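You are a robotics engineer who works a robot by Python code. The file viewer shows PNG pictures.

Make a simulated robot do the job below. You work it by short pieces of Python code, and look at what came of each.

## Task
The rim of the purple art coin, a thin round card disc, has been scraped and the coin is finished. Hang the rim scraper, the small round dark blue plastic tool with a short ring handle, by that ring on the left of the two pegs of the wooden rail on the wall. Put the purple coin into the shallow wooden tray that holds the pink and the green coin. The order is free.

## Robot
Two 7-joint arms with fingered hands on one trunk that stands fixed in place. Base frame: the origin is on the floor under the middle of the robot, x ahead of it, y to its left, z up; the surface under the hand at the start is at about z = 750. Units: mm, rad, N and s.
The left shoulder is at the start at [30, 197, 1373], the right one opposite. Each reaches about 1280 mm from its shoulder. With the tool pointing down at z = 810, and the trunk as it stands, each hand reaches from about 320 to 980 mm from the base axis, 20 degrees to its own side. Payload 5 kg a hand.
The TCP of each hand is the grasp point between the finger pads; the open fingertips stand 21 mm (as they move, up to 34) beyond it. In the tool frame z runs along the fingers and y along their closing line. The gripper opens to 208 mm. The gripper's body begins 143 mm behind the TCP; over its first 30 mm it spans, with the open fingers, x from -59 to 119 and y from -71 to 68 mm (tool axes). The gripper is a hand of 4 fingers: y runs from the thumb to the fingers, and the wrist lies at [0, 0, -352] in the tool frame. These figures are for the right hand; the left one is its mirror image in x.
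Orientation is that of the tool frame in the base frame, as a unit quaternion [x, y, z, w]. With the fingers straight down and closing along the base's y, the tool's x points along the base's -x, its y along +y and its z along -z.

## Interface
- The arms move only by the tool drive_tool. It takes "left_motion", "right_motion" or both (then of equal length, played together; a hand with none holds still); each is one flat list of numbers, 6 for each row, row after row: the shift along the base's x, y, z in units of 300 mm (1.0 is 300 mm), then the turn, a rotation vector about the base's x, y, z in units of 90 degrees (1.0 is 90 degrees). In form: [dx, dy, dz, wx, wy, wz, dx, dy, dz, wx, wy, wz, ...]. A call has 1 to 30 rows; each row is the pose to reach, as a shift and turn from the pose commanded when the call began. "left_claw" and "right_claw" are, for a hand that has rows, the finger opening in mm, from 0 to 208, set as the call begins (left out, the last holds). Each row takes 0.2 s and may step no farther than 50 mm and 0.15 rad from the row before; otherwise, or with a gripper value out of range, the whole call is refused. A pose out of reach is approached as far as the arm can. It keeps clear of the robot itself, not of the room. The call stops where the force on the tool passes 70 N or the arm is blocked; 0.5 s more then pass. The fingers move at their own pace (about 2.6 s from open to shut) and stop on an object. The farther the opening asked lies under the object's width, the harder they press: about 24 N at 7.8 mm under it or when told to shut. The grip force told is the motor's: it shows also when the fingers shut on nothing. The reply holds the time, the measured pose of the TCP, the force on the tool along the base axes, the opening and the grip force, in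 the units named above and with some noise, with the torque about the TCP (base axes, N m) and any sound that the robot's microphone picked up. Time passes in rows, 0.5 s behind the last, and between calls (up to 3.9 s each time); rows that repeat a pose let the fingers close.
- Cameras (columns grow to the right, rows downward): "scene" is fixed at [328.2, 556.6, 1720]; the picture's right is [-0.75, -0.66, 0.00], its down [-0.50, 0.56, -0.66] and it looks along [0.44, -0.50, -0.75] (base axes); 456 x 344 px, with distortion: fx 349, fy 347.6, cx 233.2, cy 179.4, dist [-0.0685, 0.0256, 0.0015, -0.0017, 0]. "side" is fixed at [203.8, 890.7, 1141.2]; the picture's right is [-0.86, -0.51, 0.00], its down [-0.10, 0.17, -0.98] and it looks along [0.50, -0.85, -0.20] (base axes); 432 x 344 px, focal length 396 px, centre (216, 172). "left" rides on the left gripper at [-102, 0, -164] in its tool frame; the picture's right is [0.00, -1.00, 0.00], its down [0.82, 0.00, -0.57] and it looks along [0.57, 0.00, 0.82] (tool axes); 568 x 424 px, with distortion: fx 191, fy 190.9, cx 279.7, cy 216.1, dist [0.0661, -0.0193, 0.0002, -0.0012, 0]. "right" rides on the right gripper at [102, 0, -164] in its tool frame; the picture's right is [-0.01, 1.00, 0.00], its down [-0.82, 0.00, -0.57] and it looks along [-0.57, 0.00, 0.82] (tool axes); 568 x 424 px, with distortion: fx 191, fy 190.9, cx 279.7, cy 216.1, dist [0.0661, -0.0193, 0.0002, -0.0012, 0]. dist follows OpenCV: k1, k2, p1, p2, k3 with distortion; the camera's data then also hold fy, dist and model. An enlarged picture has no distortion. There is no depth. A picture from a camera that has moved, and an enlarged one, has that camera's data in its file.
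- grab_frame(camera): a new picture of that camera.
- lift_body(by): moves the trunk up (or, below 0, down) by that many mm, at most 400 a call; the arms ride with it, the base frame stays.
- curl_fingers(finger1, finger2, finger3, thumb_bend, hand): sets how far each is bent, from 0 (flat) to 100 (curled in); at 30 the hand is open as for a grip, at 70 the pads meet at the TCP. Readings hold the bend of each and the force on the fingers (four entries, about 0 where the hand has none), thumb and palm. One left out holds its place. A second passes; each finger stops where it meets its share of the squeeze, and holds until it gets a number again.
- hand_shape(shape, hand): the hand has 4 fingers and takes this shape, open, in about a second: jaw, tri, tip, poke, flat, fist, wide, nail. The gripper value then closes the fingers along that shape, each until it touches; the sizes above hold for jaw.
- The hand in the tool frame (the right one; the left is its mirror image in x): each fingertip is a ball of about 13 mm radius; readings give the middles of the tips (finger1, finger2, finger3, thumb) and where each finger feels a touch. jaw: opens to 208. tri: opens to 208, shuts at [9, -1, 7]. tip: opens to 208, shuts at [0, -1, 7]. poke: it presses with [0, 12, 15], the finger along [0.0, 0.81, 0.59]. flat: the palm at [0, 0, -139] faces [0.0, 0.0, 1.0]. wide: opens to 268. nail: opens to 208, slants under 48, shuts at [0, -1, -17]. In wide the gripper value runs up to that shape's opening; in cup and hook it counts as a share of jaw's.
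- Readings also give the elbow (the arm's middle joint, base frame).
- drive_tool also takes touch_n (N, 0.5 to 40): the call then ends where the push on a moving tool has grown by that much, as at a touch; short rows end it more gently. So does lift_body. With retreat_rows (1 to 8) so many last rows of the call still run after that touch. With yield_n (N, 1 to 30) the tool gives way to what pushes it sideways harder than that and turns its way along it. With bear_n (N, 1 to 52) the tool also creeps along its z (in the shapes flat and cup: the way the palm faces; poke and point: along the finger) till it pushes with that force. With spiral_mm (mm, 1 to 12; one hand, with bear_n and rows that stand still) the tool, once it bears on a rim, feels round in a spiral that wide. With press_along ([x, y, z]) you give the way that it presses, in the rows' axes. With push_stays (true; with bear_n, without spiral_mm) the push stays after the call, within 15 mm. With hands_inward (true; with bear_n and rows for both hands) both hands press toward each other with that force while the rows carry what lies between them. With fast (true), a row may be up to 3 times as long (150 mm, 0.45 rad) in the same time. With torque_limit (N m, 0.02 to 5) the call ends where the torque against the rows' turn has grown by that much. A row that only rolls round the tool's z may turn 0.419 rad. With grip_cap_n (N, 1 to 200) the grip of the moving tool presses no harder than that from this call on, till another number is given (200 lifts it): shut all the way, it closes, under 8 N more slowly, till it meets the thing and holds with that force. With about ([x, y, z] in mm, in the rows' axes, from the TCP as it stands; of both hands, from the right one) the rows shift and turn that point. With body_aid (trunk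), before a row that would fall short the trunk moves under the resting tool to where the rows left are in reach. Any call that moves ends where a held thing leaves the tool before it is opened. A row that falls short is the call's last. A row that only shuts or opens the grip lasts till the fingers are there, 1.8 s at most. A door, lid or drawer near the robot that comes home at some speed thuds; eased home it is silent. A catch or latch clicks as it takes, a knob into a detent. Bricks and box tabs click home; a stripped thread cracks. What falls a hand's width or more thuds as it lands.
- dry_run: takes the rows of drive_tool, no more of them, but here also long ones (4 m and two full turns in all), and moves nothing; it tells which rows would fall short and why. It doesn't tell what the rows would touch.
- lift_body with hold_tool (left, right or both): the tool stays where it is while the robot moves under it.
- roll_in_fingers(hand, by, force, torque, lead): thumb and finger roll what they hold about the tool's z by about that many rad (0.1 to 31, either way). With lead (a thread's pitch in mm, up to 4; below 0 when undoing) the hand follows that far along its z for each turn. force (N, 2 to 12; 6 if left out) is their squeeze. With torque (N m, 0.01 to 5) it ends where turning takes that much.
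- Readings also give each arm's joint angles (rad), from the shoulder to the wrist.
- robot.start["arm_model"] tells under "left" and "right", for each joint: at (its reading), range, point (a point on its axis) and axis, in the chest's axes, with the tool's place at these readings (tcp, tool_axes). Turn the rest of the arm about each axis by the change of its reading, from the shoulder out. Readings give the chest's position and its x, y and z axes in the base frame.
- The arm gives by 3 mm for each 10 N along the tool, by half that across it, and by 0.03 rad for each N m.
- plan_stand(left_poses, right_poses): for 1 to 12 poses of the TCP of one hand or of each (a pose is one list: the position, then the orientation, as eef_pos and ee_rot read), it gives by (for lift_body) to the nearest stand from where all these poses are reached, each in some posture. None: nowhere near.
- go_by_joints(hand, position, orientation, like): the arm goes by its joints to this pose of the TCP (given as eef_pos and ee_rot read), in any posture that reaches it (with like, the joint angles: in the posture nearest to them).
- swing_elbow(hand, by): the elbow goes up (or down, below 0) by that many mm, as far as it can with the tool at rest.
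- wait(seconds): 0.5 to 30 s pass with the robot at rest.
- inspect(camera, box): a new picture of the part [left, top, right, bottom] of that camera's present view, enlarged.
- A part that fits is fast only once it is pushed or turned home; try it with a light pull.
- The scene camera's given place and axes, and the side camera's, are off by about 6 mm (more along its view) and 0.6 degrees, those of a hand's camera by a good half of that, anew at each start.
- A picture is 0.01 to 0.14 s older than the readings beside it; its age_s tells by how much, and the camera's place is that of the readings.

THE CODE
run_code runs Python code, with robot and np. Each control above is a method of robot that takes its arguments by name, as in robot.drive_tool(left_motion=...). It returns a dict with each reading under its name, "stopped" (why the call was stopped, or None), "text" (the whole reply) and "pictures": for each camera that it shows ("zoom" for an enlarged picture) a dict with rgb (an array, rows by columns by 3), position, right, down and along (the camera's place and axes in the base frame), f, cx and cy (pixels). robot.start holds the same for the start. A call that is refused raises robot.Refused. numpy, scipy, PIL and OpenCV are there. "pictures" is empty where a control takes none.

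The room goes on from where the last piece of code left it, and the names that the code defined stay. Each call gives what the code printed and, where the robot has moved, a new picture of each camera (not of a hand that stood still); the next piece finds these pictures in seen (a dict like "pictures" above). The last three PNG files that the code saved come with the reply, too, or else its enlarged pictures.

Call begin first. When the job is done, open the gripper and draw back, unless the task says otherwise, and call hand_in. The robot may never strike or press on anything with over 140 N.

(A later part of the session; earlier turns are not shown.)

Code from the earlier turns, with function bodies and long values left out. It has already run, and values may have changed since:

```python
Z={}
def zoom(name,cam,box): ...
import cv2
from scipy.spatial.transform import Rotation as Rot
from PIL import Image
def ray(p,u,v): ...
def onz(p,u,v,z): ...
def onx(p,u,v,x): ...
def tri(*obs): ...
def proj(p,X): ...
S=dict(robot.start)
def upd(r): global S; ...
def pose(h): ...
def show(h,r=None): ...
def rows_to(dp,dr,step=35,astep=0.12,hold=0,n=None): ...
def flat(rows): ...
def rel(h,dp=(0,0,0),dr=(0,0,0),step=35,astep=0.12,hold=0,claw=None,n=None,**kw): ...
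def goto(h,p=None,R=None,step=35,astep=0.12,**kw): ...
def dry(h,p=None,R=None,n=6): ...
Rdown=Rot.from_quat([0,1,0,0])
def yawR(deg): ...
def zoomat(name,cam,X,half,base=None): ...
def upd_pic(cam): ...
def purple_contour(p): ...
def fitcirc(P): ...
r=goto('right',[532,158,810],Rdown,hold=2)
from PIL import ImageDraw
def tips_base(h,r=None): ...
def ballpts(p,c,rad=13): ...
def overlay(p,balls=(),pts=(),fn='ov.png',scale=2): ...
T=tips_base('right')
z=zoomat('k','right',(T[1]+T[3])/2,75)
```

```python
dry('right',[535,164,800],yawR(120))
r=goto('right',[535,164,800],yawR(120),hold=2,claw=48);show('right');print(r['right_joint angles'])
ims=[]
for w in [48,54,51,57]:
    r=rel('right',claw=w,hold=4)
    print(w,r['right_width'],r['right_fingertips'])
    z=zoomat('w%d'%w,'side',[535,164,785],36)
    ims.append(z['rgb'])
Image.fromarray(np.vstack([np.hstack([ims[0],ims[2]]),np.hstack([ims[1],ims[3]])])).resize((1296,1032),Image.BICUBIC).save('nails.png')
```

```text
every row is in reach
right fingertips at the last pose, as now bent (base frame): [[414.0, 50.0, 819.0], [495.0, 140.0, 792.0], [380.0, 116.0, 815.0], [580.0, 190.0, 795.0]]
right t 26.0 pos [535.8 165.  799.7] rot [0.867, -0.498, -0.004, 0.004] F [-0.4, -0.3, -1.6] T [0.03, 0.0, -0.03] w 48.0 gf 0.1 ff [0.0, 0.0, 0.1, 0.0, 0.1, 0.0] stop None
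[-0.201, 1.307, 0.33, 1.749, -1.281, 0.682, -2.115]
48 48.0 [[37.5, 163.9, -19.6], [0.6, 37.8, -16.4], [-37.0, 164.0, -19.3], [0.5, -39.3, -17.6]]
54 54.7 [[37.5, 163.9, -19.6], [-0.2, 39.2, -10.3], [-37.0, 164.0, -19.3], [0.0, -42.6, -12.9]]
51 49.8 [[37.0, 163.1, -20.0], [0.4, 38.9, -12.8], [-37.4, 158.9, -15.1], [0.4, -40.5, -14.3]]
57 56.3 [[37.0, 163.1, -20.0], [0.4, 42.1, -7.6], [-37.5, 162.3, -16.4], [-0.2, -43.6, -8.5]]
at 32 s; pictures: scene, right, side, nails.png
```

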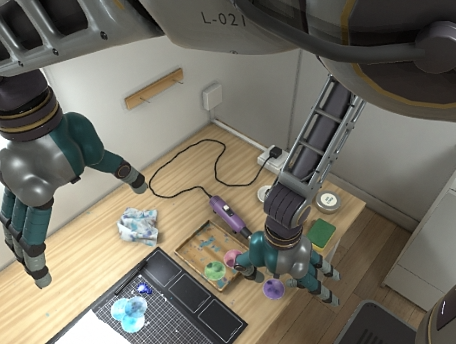

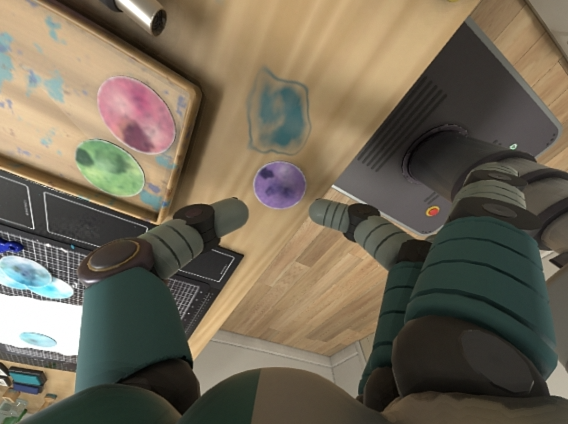

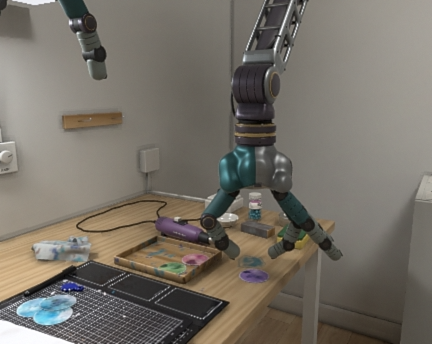

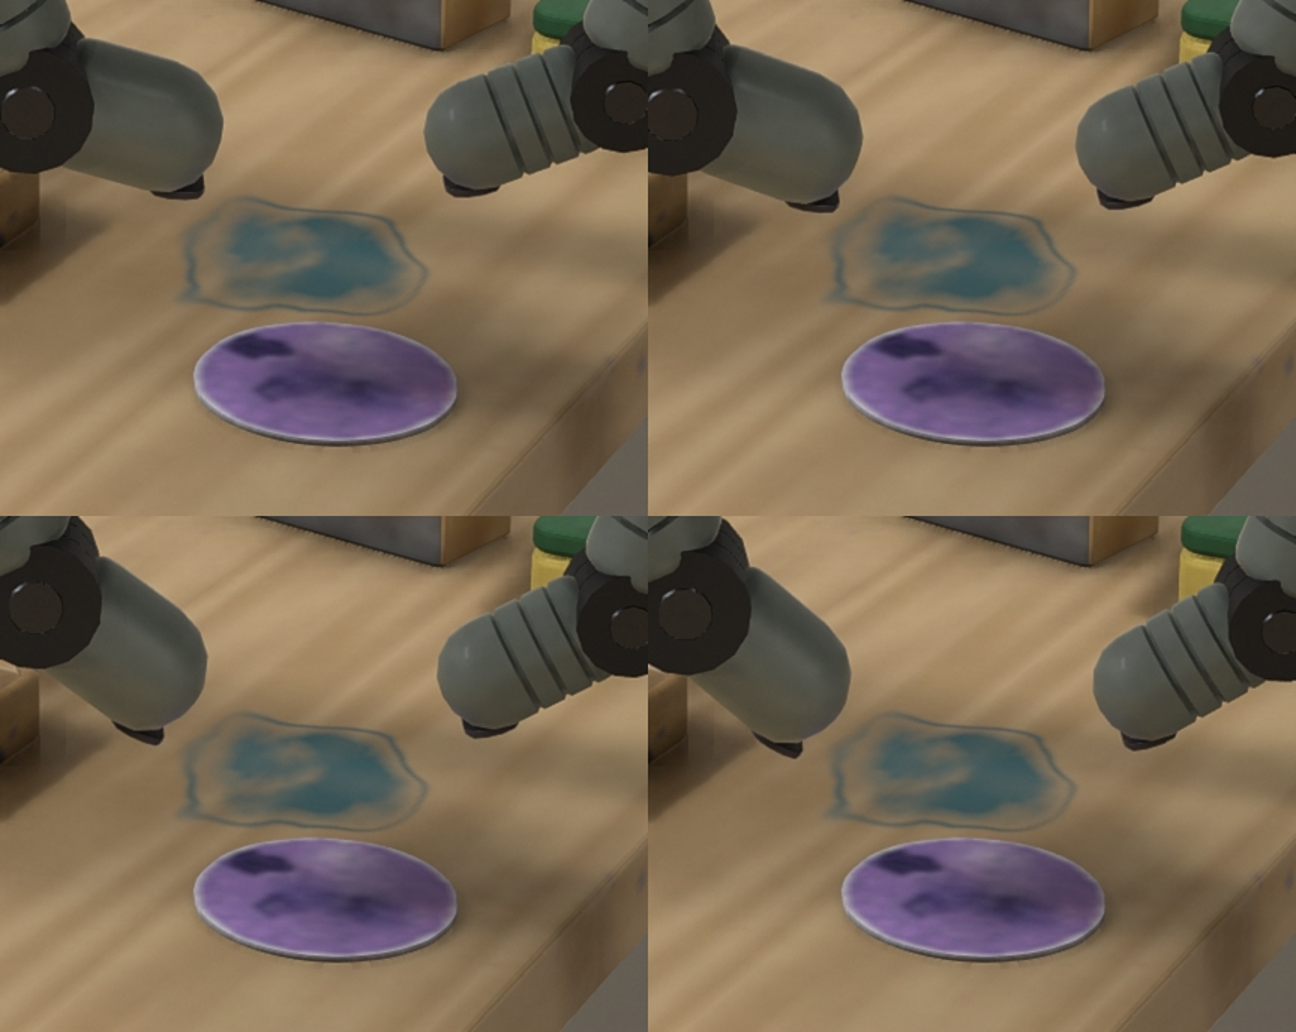

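```python
r=rel('right',claw=53,hold=4);print(r['right_width'],r['right_fingertips'])
def coin_meas(z=752.5):
    zz=zoomat('c','right',[535,164,752],50)
    c,rad,e=fitcirc(np.array([onz(zz,u,v,z) for u,v in purple_contour(zz)[::5]]))
    p,R=pose('right')
    c=np.r_[c,z]+R.apply([2,0,0])
    print('coin',c,rad,e,'in tool',R.inv().apply(c-p))
    return c
c=coin_meas()
p,R=pose('right')
tgt=c+R.apply([0,1,0]);tgt[2]=766
r=goto('right',tgt,yawR(120),hold=3,step=15);show('right')
c=coin_meas()
zoomat('s','side',[535,164,765],36);
```

```text
51.9 [[37.2, 156.9, -12.8], [0.2, 38.0, -9.8], [-36.8, 163.1, -19.1], [-0.2, -42.8, -12.1]]
coin [537.45 162.91 752.49] 31.964122744793208 0.18339380531806723 in tool [ 2.64 -0.68 47.29]
right t 34.7 pos [537.6 162.2 766.9] rot [0.866, -0.5, 0.002, -0.001] F [-0.1, 0.3, -0.1] T [0.02, 0.02, 0.02] w 53.8 gf 0.0 ff [0.0, 0.0, 0.0, 0.0, 0.0, 0.1] stop None
coin [486.88 158.56 752.5 ] 16.015652247828353 2.933554341626237 in tool [-22.25  45.8   14.17]
at 35 s; pictures: scene, right, side, 060_zoom.png, 063_zoom.png, 065_zoom.png
```

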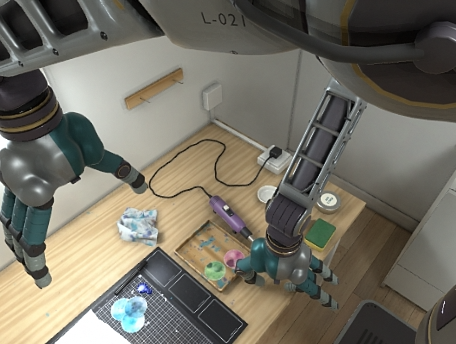

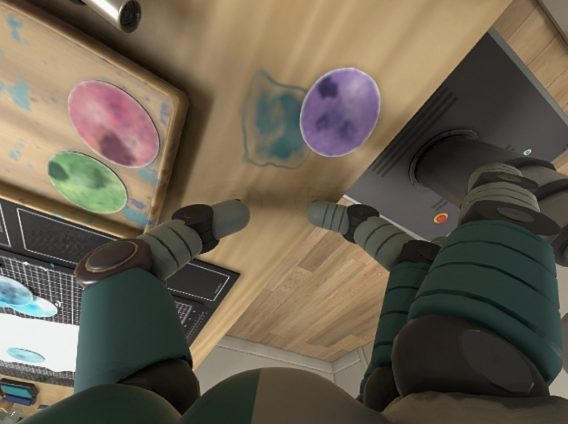

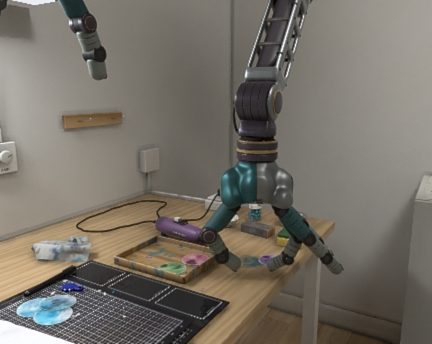

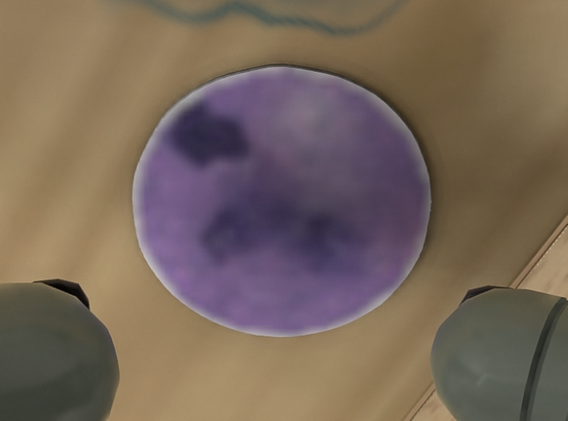

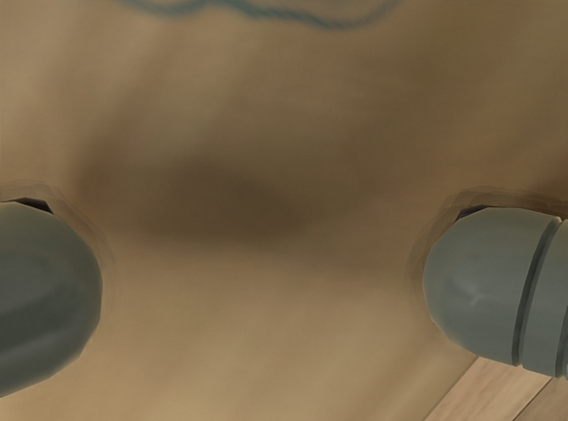

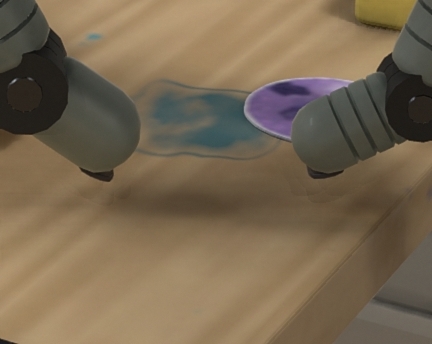

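```python
print(r['text'])
r=rel('right',[0,0,45],step=15,hold=2);show('right')
def coin_meas(X,z=752.5,half=55):
    zz=zoomat('c','right',X,half)
    c,rad,e=fitcirc(np.array([onz(zz,u,v,z) for u,v in purple_contour(zz)[::5]]))
    p,R=pose('right')
    c=np.r_[c,z]+R.apply([2,0,0])
    print('coin',c,rad,e,'in tool',R.inv().apply(c-p))
    return c
c0=onz(seen['right'],340,112,752.5);print(c0)
c=coin_meas(c0)
r=upd(robot.wait(seconds=4));print([l for l in r['text'].split('\n') if not l.startswith(('left','right'))])
c=coin_meas(c0)
zoom('s','side',[150,190,330,320]);
```

```text
time_s: 34.7
left_eef_pos: [783.8, 460.1, 1179.1]
left_ee_rot: [0.0, 1.0, -0.001, -0.001]
left_contact_force: [0.1, 0.6, 0.5]
left_mean force: [-0.42, -0.14, -0.26]
left_ft_torque: [0.01, 0.02, -0.02]
left_width: 207.9
left_finger_force: 0.1
left_shape: jaw
left_bend: [30.0, 30.0, 30.0, 30.0]
left_finger forces: [0.0, 0.0, 0.0, 0.1, 0.0, 0.0]
left_fingertips: [[-37.1, 117.3, 7.6], [-0.2, 117.0, 8.4], [37.0, 117.7, 7.8], [0.5, -120.2, 5.7]]
left_joint angles: [0.143, 0.696, -0.18, 1.197, -0.239, 1.166, 1.379]
left_elbow: [366.4, 366.3, 1674.8]
right_eef_pos: [537.6, 162.2, 766.9]
right_ee_rot: [0.866, -0.5, 0.002, -0.001]
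right_contact_force: [-0.1, 0.3, -0.1]
right_mean force: [0.1, 0.25, -0.15]
right_ft_torque: [0.02, 0.02, 0.02]
right_width: 53.8
right_finger_force: 0.0
right_shape: nail
right_bend: [0.0, 63.0, 0.0, 47.0]
right_finger forces: [0.0, 0.0, 0.0, 0.0, 0.0, 0.1]
right_fingertips: [[37.1, 163.9, -19.5], [0.2, 38.0, -9.8], [-36.5, 164.6, -19.7], [0.0, -41.9, -12.8]]
right_joint angles: [-0.204, 1.354, 0.297, 1.73, -1.346, 0.642, -2.061]
right_elbow: [493.3, -116.8, 1467.6]
right joints allow a turn about the tool's z of: [6.283, -0.873]
trunk travel left (down, up): [-225.0, 265.0]
chest position: [6.3, 3.3, 1372.4]
chest axes: [[1.0, 0.0, -0.0046], [0.0, 1.0, -0.002], [0.0046, 0.002, 1.0]]
right t 35.9 pos [538.  163.1 811.6] rot [0.867, -0.499, 0.002, -0.001] F [-0.2, -0.2, -0.3] T [-0.01, 0.01, 0.02] w 53.8 gf 0.0 ff [0.0, 0.1, 0.0, 0.0, 0.0, 0.0] stop None
[536.62  67.91 752.5 ]
coin [545.34  78.71 752.5 ] 39.18368080496226 8.162912802096027 in tool [76.51 36.27 59.15]
['time_s: 39.9', 'trunk travel left (down, up): [-225.0, 265.0]', 'chest position: [6.3, 3.3, 1372.4]', 'chest axes: [[1.0, 0.0, -0.0045], [0.0, 1.0, -0.002], [0.0045, 0.002, 1.0]]']
coin [545.27  78.6  752.5 ] 39.176039267256634 8.147807165732925 in tool [76.5  36.08 59.15]
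s {'position': array([ 203.8,  890.7, 1141.2]), 'right': array([-0.86, -0.51,  0.  ]), 'down': array([-0.1 ,  0.17, -0.98]), 'along': array([ 0.5 , -0.85, -0.2 ]), 'f': 950.6, 'cx': 158.4, 'cy': -27.2, 'age_s': 0.026, 'rgb': (344, 432, 3)}
at 40 s; pictures: scene, right, side, 069_zoom.png, 072_zoom.png, 073_zoom.png
```

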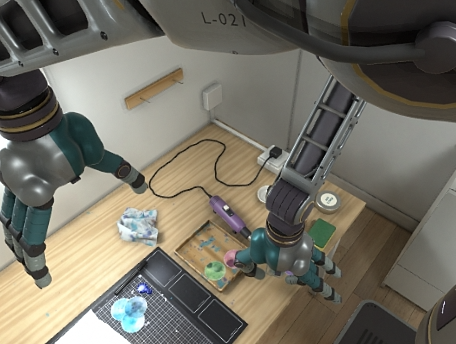

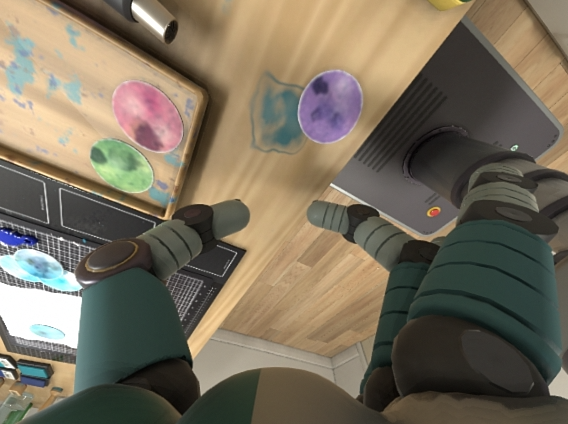

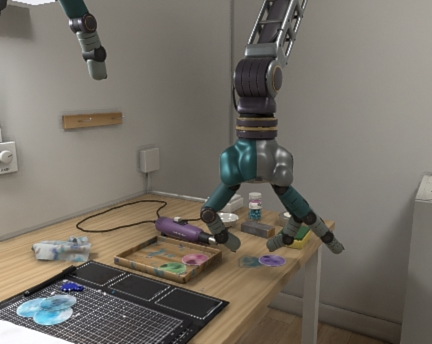

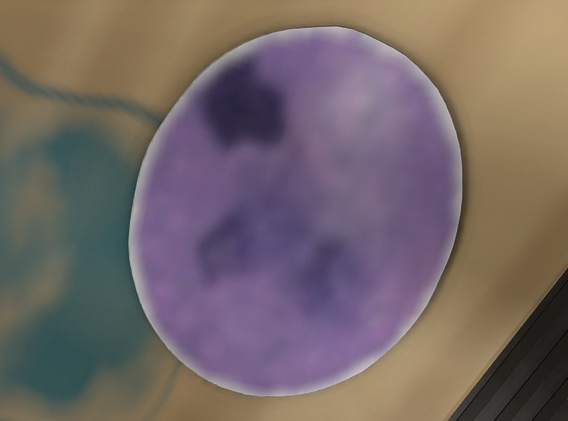

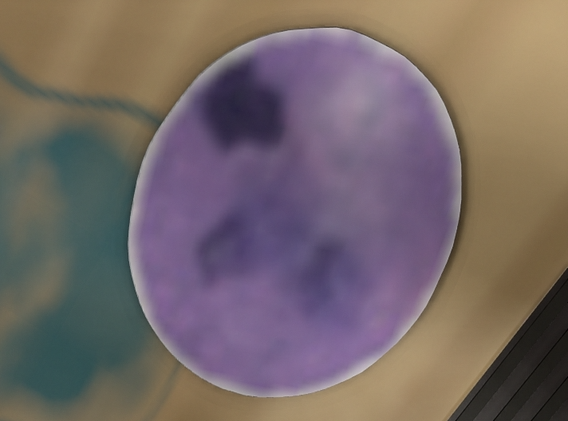

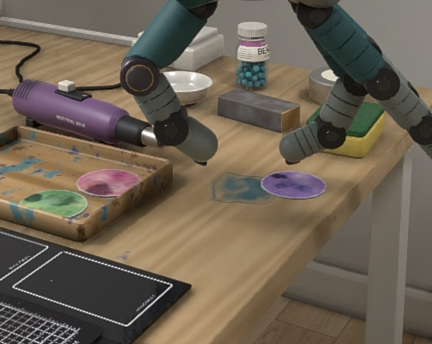

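```python
def purple_contour(p):
    im=p['rgb'].astype(float)
    m=(((im[...,2]-im[...,0]*0.85)>0)&(im[...,0]>im[...,1]*0.92)).astype(np.uint8)
    m=cv2.morphologyEx(m,cv2.MORPH_OPEN,np.ones((5,5)))
    cs,_=cv2.findContours(m,cv2.RETR_EXTERNAL,cv2.CHAIN_APPROX_NONE)
    c0=np.array(im.shape[1::-1])/2
    cs=[c for c in cs if cv2.contourArea(c)>2000]
    c=min(cs,key=lambda c:np.linalg.norm(c[:,0].mean(0)-c0))
    return c[:,0]
c=coin_meas(c0)
r=goto('right',[c[0],c[1],800],yawR(120),hold=2,step=25);show('right')
c=coin_meas(c)
p,R=pose('right')
tgt=c+R.apply([0,1.5,0]);tgt[2]=768
r=goto('right',tgt,yawR(120),hold=3,step=10);show('right')
try: c=coin_meas(c)
except Exception as e: print(e)
zoomat('s','side',c+[0,0,10],36);
```

```text
coin [541.46  72.27 752.5 ] 35.22705500779899 6.734104948366185 in tool [80.08 42.54 59.13]
right t 41.5 pos [540.8  73.5 796.3] rot [0.867, -0.499, -0.001, -0.002] F [0.3, -0.7, 0.5] T [0.01, 0.01, -0.01] w 53.8 gf 0.0 ff [0.1, 0.0, 0.0, 0.0, 0.1, 0.0] stop None
coin [535.22  73.56 752.49] 33.60787548943245 3.8682725012814823 in tool [-2.69  4.9  43.81]
right t 42.8 pos [535.   69.3 769.5] rot [0.867, -0.499, -0.001, -0.002] F [-0.9, -0.1, 0.6] T [0.0, -0.01, 0.0] w 53.8 gf 0.0 ff [0.0, 0.0, 0.0, 0.0, 0.1, 0.0] stop None
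coin [535.26  73.47 752.49] 33.15856002179135 2.7641031195620074 in tool [-3.42 -2.28 17.03]
at 43 s; pictures: scene, right, side, 079_zoom.png, 082_zoom.png, 084_zoom.png
```

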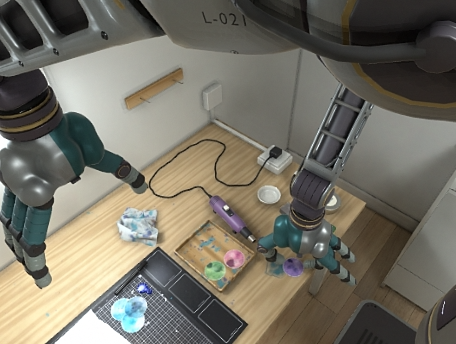

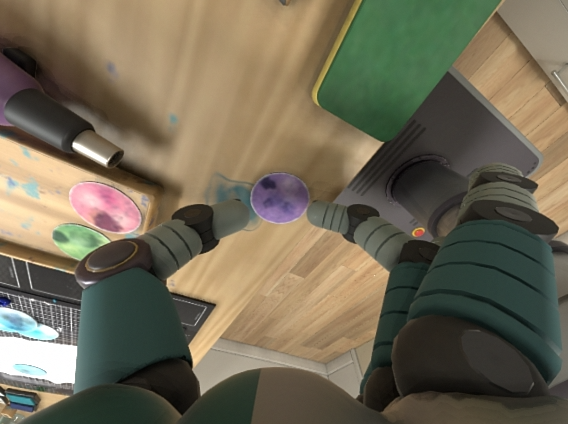

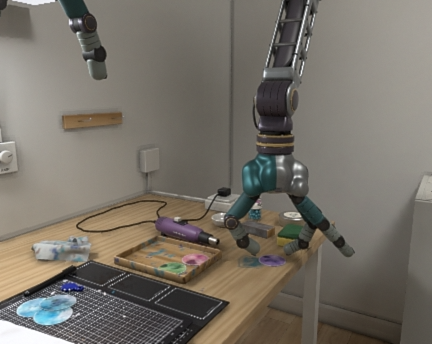

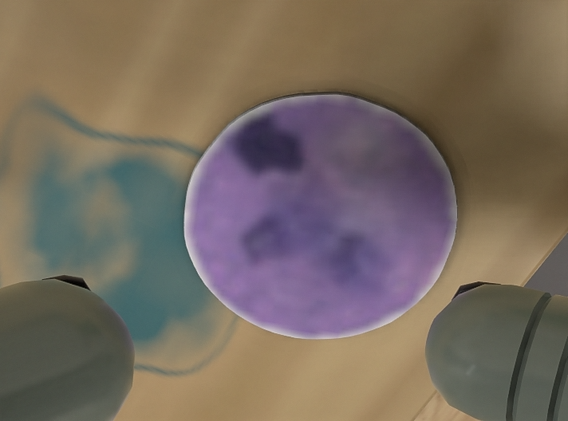

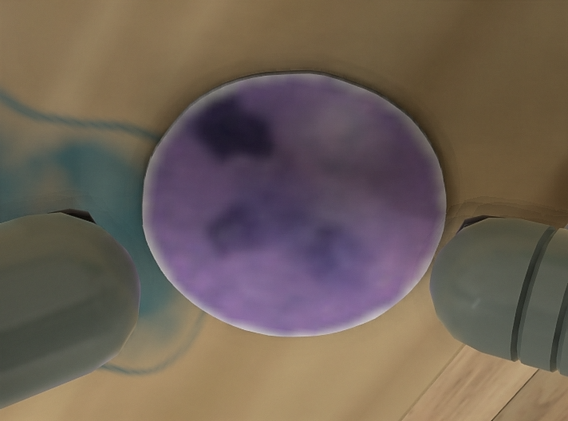

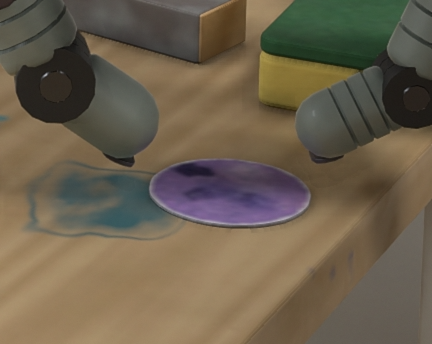

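```python
def robcirc(P):
    rng=np.random.default_rng(0);best=None
    for i in range(300):
        c,rad,_=fitcirc(P[rng.choice(len(P),3,replace=False)])
        inl=np.abs(np.linalg.norm(P[:,:2]-c,axis=1)-rad)<0.4
        if best is None or inl.sum()>best.sum():best=inl
    return fitcirc(P[best])
def coin_meas(X,z=752.5,half=55):
    zz=zoomat('c','right',X,half)
    c,rad,e=robcirc(np.array([onz(zz,u,v,z) for u,v in purple_contour(zz)[::3]]))
    p,R=pose('right')
    c=np.r_[c,z]+R.apply([2,0,0])
    print('coin',c,rad,e,'in tool',R.inv().apply(c-p))
    return c
c=coin_meas(c)
p,R=pose('right')
d=R.apply([0,3,0]);d[2]=-3
r=rel('right',d,hold=3);show('right')
c=coin_meas(c)
zoomat('s','side',c+[0,0,10],36);
```

```text
coin [534.5   71.32 752.49] 32.18707324339532 0.18327600644339126 in tool [-1.94 -0.54 17.02]
right t 43.7 pos [533.2  68.2 766.3] rot [0.867, -0.499, -0.001, -0.002] F [-0.4, -0.9, -0.6] T [0.01, 0.01, 0.04] w 53.8 gf 0.0 ff [0.0, 0.0, 0.0, 0.1, 0.0, 0.1] stop None
coin [534.32  69.84 752.49] 31.945871851513004 0.19537969447283124 in tool [-0.81 -1.76 13.81]
at 44 s; pictures: scene, side, 087_zoom.png, 090_zoom.png, 092_zoom.png
```

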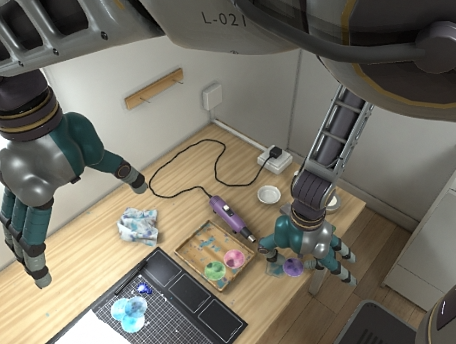

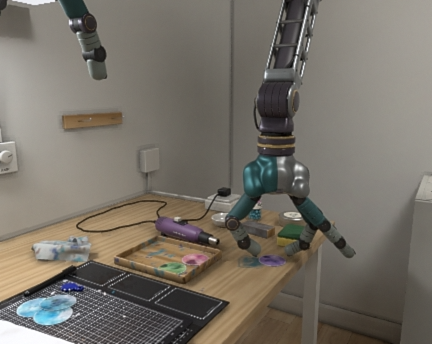

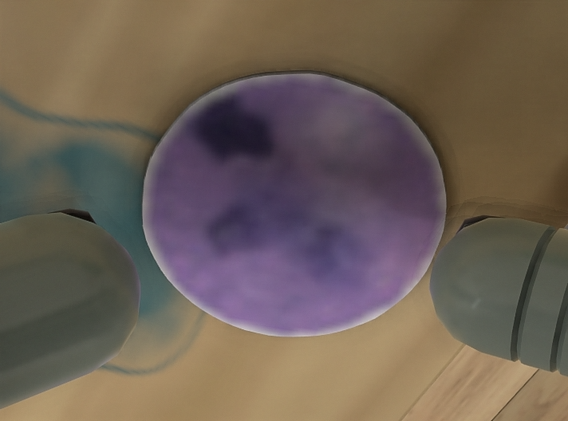

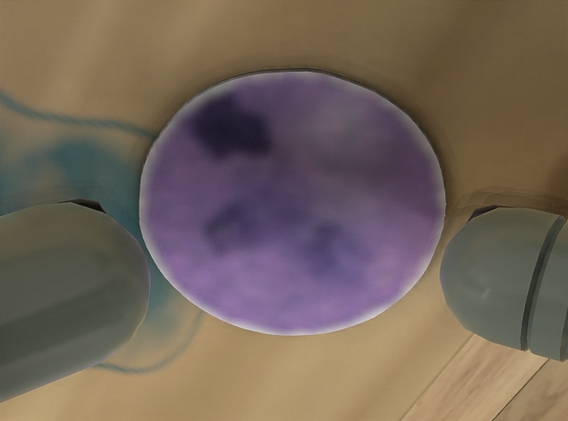

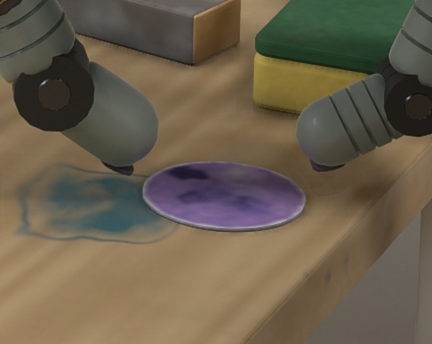

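```python
r=rel('right',[0,0,-16],n=16,touch_n=3);show('right');print(r['right_fingertips'])
c=coin_meas(c)
zoomat('s','side',c+[0,0,10],36);
```

```text
right t 47.3 pos [531.5  68.8 755.7] rot [0.866, -0.5, 0.0, -0.002] F [0.4, -0.8, 1.2] T [0.04, -0.07, -0.04] w 53.7 gf 0.0 ff [0.0, 0.1, 0.0, 0.1, 1.5, 0.0] stop stopped in row 16 (right hand): the force on the tool changed by as much as was asked; the commanded pose now lies on the row's line, as far along as the tool got
[[37.0, 165.5, -19.6], [0.2, 38.0, -9.8], [-36.5, 164.6, -19.7], [0.0, -41.9, -12.8]]
coin [534.47  70.6  752.5 ] 31.949614195965534 0.18658582596482542 in tool [-0.07 -3.46  3.22]
at 47 s; pictures: scene, right, side, 096_zoom.png, 098_zoom.png
```

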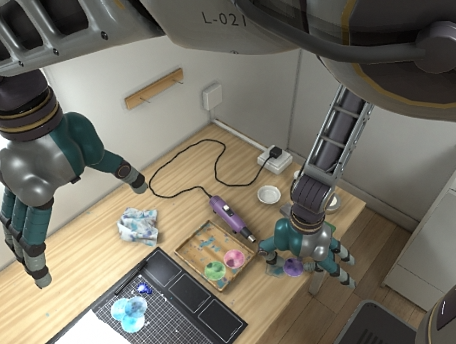

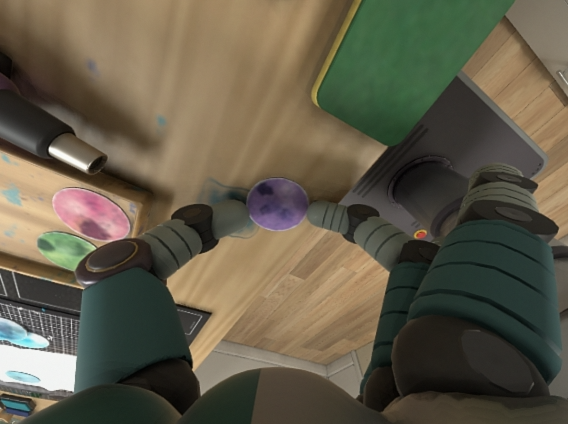

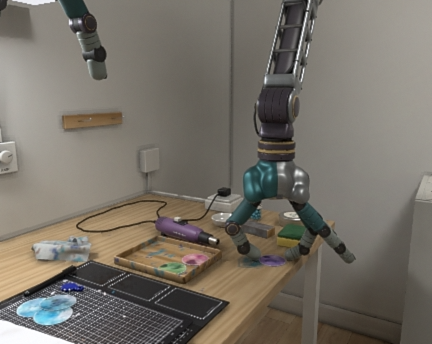

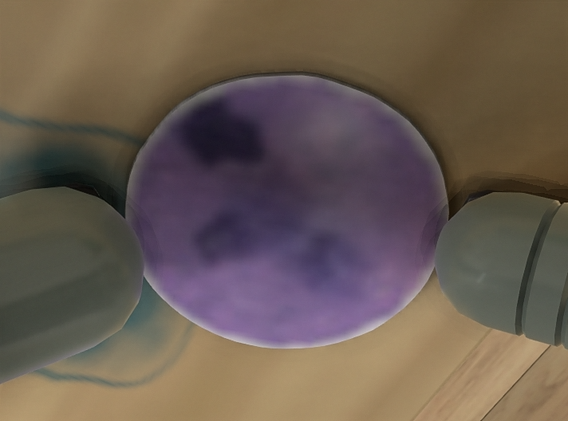

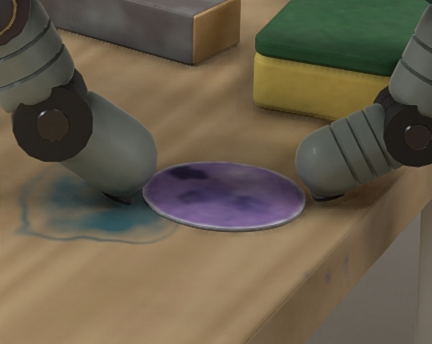

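```python
r=rel('right',hold=7,bear_n=7);show('right');print(r['right_fingertips'])
zoomat('s','side',c+[0,0,10],36);
r=rel('right',hold=9,claw=0,grip_cap_n=5,bear_n=7);show('right');print(r['right_fingertips'])
zoomat('s','side',c+[0,0,10],36);
zoomat('c','right',c,60);
```

```text
right t 49.4 pos [531.   69.  755.9] rot [0.866, -0.499, 0.003, -0.007] F [-1.0, -0.4, 10.7] T [0.19, -0.32, 0.0] w 53.8 gf 0.1 ff [0.1, 0.1, 0.0, 0.0, 10.9, 0.1] stop None
[[37.0, 165.5, -19.6], [0.0, 39.3, -11.3], [-36.5, 164.6, -19.7], [0.0, -42.1, -12.2]]
right t 53.6 pos [531.8  68.9 750.1] rot [0.865, -0.502, 0.001, 0.001] F [-1.1, -0.3, 6.2] T [0.03, -0.01, 0.0] w 0.0 gf 5.0 ff [0.0, 0.0, 0.0, 0.1, 0.0, 0.0] stop None
[[37.4, 132.1, 3.2], [0.6, 9.3, -16.0], [-36.7, 131.6, 2.0], [0.0, -14.9, -19.3]]
at 54 s; pictures: scene, right, side, 102_zoom.png, 105_zoom.png, 107_zoom.png
```

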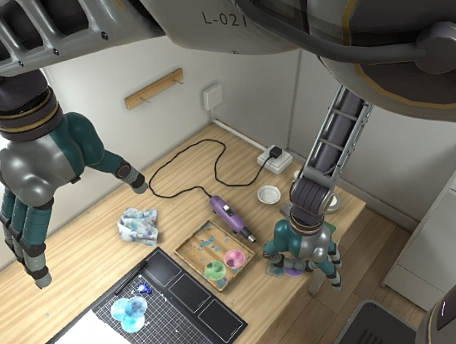

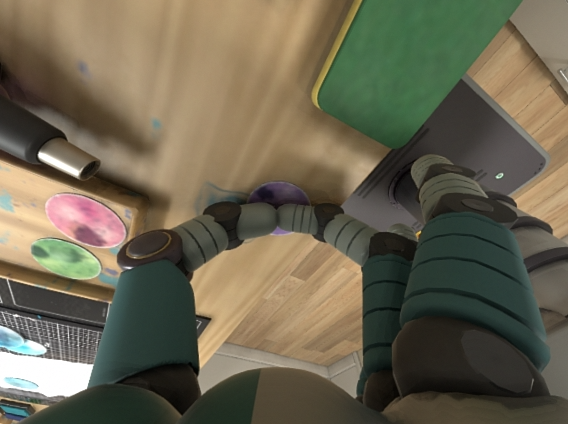

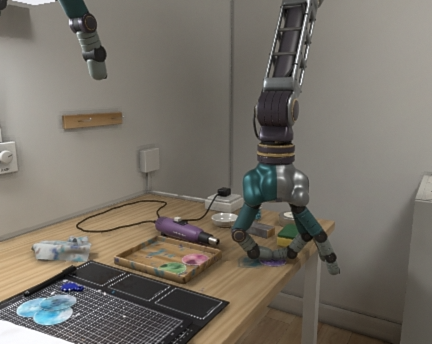

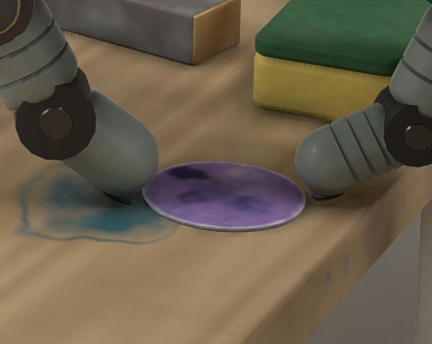

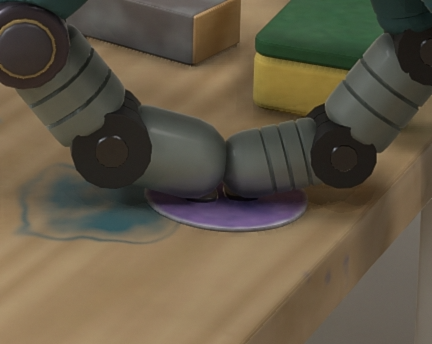

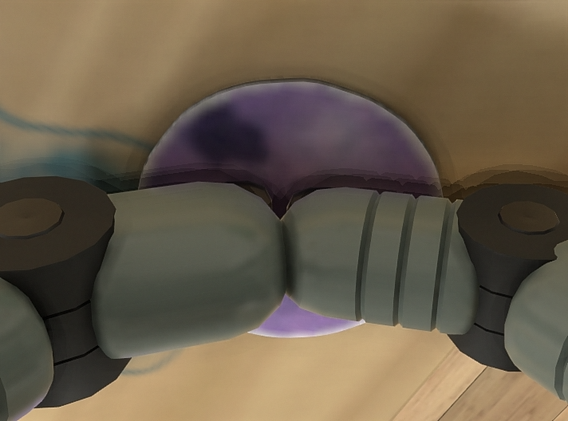

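```python
r=rel('right',[0,0,18],n=4,hold=1);show('right')
r=rel('right',hold=8,claw=52,grip_cap_n=200);show('right');print(r['right_fingertips'])
r=rel('right',hold=6);show('right');print(r['right_fingertips'])
c=coin_meas(c)
zoomat('s','side',c+[0,0,10],36);
```

```text
right t 54.9 pos [533.1  68.6 763. ] rot [0.865, -0.502, 0.001, 0.002] F [-0.5, 0.9, 0.3] T [0.0, 0.0, -0.01] w 0.0 gf 4.7 ff [0.0, 0.1, 0.0, 0.1, 0.0, 0.0] stop None
right t 57.4 pos [533.1  68.6 762.9] rot [0.865, -0.502, 0.001, 0.002] F [0.2, -0.5, 0.4] T [0.01, 0.0, 0.0] w 51.5 gf 0.0 ff [0.1, 0.0, 0.0, 0.0, 0.1, 0.1] stop None
[[37.2, 163.8, -18.8], [-0.3, 39.1, -11.3], [-37.2, 163.3, -20.2], [0.3, -41.6, -14.9]]
right t 58.9 pos [533.1  68.6 762.9] rot [0.865, -0.502, 0.001, 0.002] F [-0.1, 0.1, -0.2] T [0.01, 0.0, 0.0] w 51.5 gf 0.1 ff [0.0, 0.1, 0.1, 0.0, 0.0, 0.0] stop None
[[37.2, 163.8, -18.8], [-0.3, 39.1, -11.3], [-37.2, 163.3, -20.2], [0.3, -41.6, -14.9]]
coin [534.74  69.65 752.51] 31.939815937841782 0.1831444085635822 in tool [-0.14 -1.97 10.39]
at 59 s; pictures: scene, right, side, 113_zoom.png, 115_zoom.png
```

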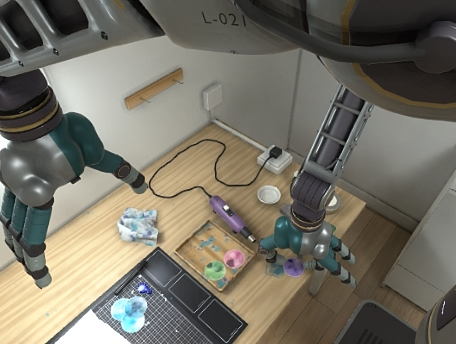

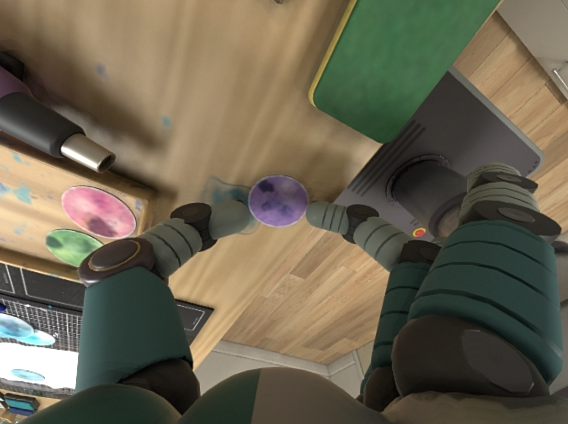

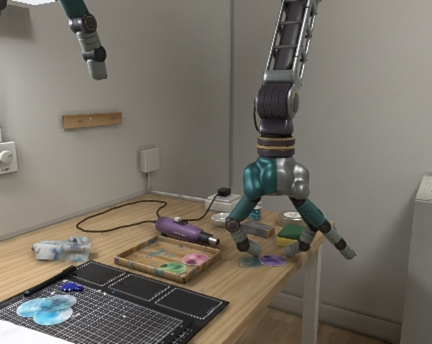

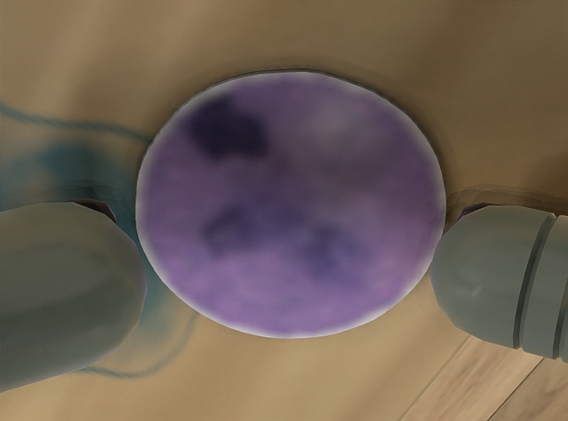

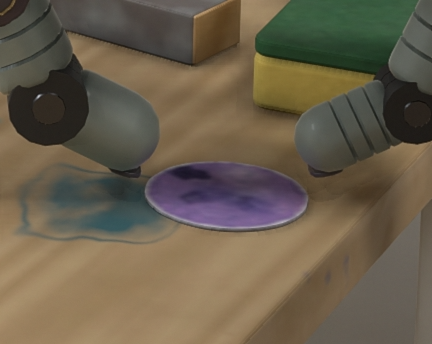

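```python
r=rel('right',[0,0,-14],n=14,touch_n=3);show('right');print(r['right_fingertips'])
c=coin_meas(c)
z=zoomat('s','side',c+[0,0,5],25)
Image.fromarray(z['rgb']).resize((1080,860),Image.BICUBIC).save('s.png')
```

```text
right t 62.0 pos [531.4  67.7 752.1] rot [0.865, -0.502, 0.001, 0.002] F [0.0, -0.6, -0.8] T [-0.04, 0.02, -0.01] w 51.6 gf 0.1 ff [0.1, 0.1, 0.1, 0.1, 0.0, 0.1] stop stopped in row 13 (right hand): the force on the tool changed by as much as was asked; the commanded pose now lies on the row's line, as far along as the tool got
[[37.2, 163.8, -18.8], [0.6, 39.6, -11.2], [-37.2, 163.3, -20.2], [0.3, -41.6, -14.9]]
coin [534.19  70.03 752.51] 32.11311830073037 0.1713751546733568 in tool [-0.64 -3.57 -0.42]
at 62 s; pictures: scene, right, side, s.png
```

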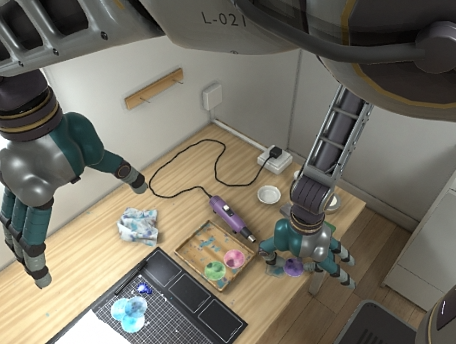

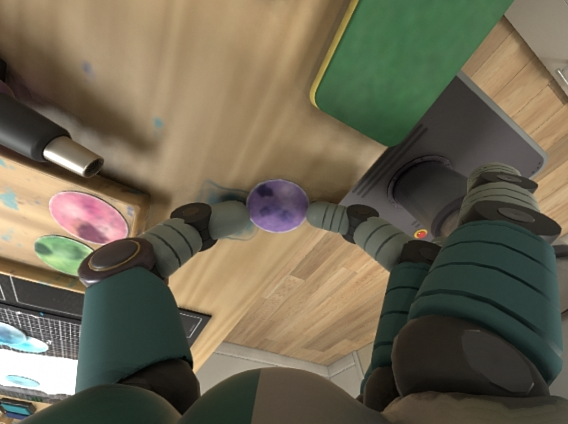

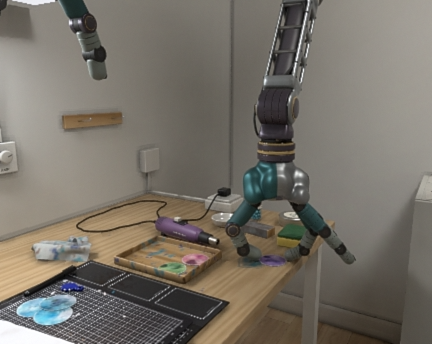

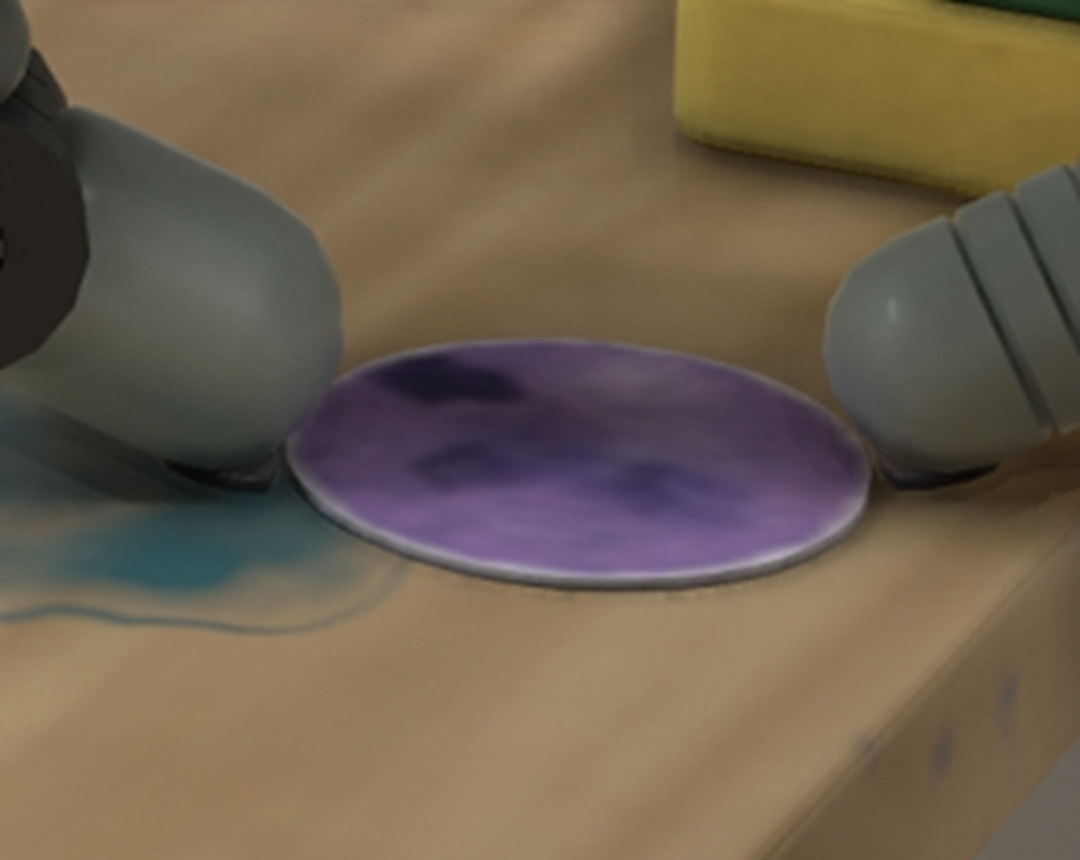

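```python
r=rel('right',hold=7,bear_n=14);show('right');print(r['right_fingertips'],r.get('right_mean force'))
z=zoomat('s','side',c+[0,0,5],25)
Image.fromarray(z['rgb']).resize((1080,860),Image.BICUBIC).save('s.png')
```

```text
right t 64.1 pos [531.3  68.5 750.8] rot [0.865, -0.501, -0.001, 0.004] F [-0.6, -1.2, 12.4] T [-0.24, 0.37, 0.03] w 50.8 gf 0.0 ff [0.0, 15.5, 0.1, 0.1, 2.7, 0.1] stop None
[[37.2, 163.8, -18.8], [0.4, 37.8, -11.9], [-37.2, 163.3, -20.2], [0.3, -41.6, -15.1]] [0.17, -0.31, 13.18]
at 64 s; pictures: scene, side, s.png
```

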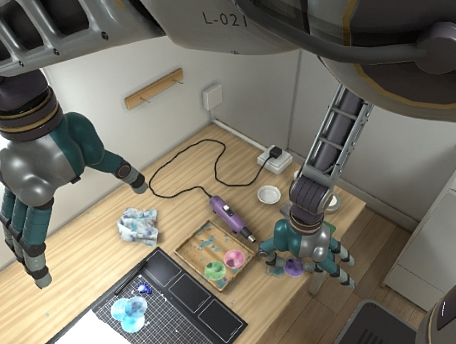

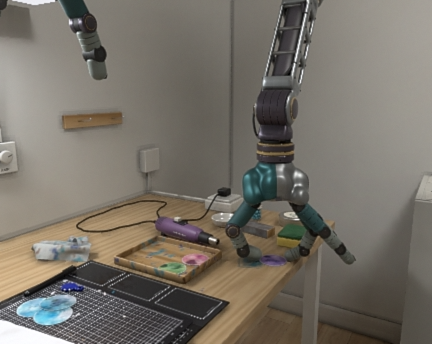

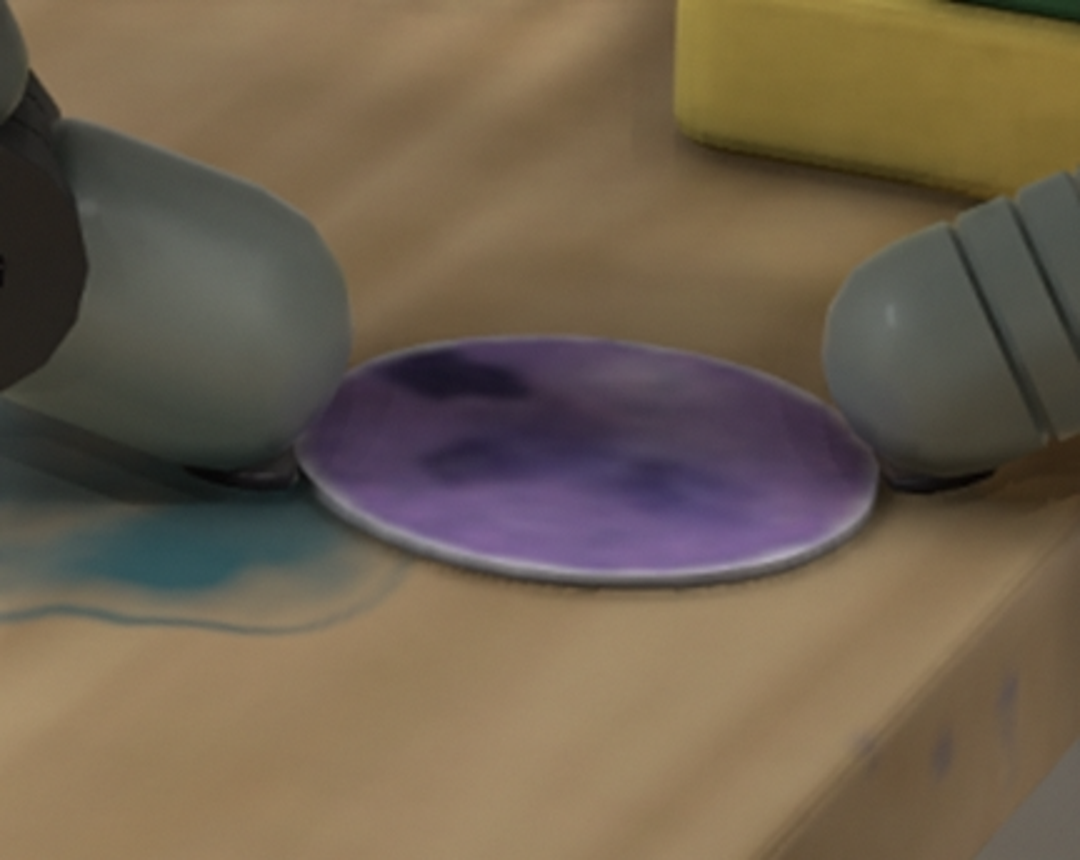

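```python
p,R=pose('right')
r=rel('right',dr=R.apply([-0.022,0,0]),n=3,hold=3,about=list(map(float,R.apply([0,32,0]))));show('right');print(r['right_fingertips'],r.get('right_mean force'))
z=zoomat('s','side',c+[0,0,5],25)
Image.fromarray(z['rgb']).resize((1080,860),Image.BICUBIC).save('s.png')
```

```text
right t 65.6 pos [532.5  68.8 751.5] rot [0.866, -0.5, -0.007, 0.016] F [1.9, 0.4, 15.7] T [-0.22, 0.43, -0.04] w 50.3 gf 0.1 ff [0.0, 21.7, 0.0, 0.1, 6.5, 0.1] stop None
[[37.2, 163.8, -18.8], [0.6, 38.5, -10.8], [-37.2, 163.3, -20.2], [0.5, -40.6, -19.1]] [2.33, 1.45, 13.78]
at 66 s; pictures: scene, side, s.png
```

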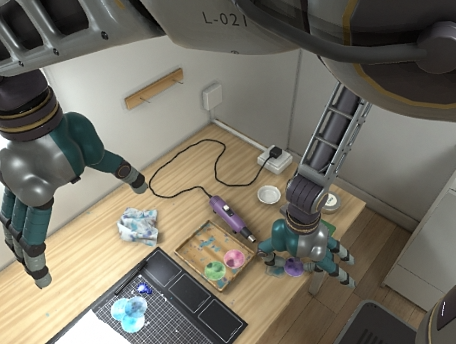

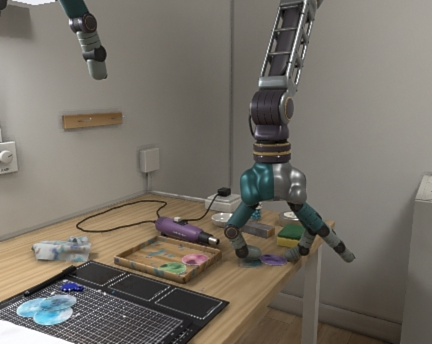

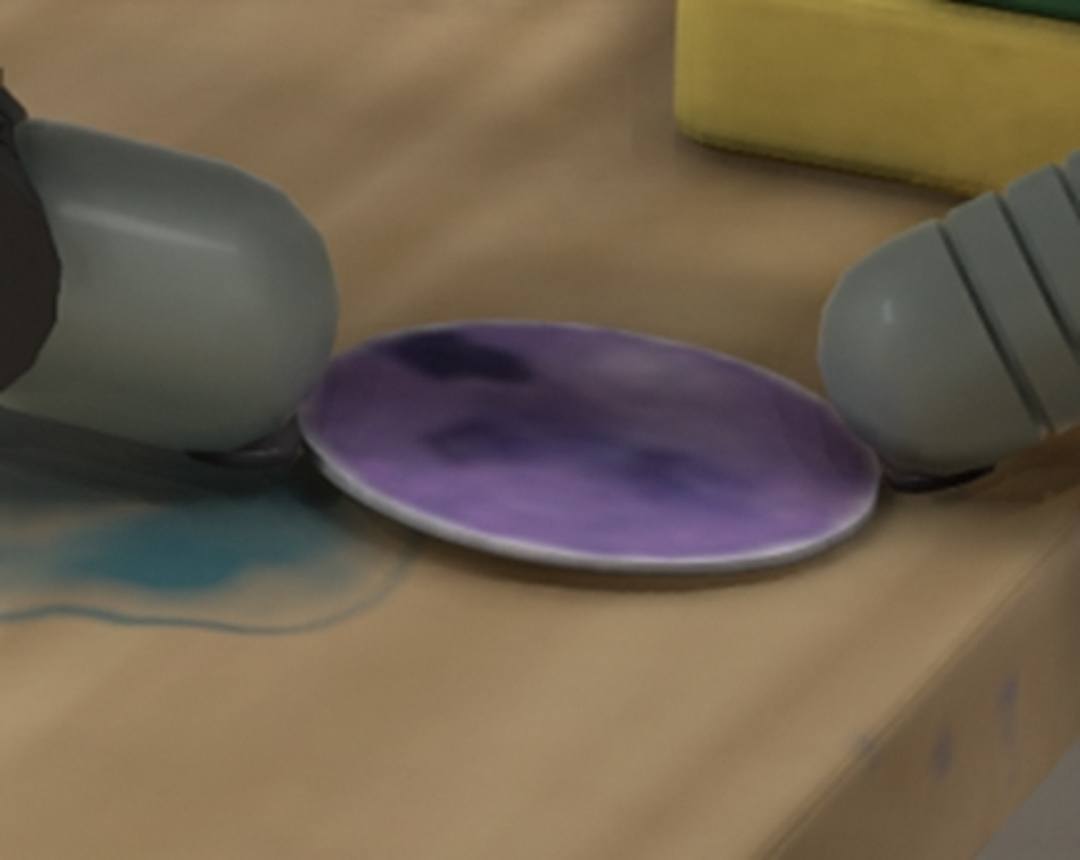

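```python
r=rel('right',hold=4,claw=40,grip_cap_n=5);show('right');print(r['right_fingertips'])
z1=zoomat('s','side',c+[0,0,5],25)
r=rel('right',[0,0,16],n=8,hold=2);show('right');print(r['right_fingertips'])
z2=zoomat('s','side',c+[0,0,10],25)
Image.fromarray(np.hstack([z1['rgb'],z2['rgb']])).resize((1296,516),Image.BICUBIC).save('s.png')
```

```text
right t 67.1 pos [531.1  67.4 748.8] rot [0.865, -0.501, -0.008, 0.015] F [0.9, 0.8, 11.6] T [-0.17, 0.31, -0.06] w 49.8 gf 5.3 ff [0.0, 18.7, 0.0, 0.0, 7.5, 0.0] stop None
[[37.0, 132.2, 2.4], [-0.8, 38.3, -12.6], [-36.9, 140.4, -2.3], [0.8, -41.1, -17.6]]
right t 69.3 pos [531.1  67.8 762.5] rot [0.865, -0.501, -0.006, 0.011] F [-0.8, -0.3, -0.1] T [-0.04, 0.03, 0.0] w 51.3 gf 4.7 ff [0.1, 4.7, 0.0, 0.1, 4.7, 0.0] stop None
[[37.0, 132.2, 2.4], [0.0, 40.1, -9.6], [-37.0, 132.3, 1.4], [0.2, -39.2, -17.8]]
at 69 s; pictures: scene, right, side, s.png
```

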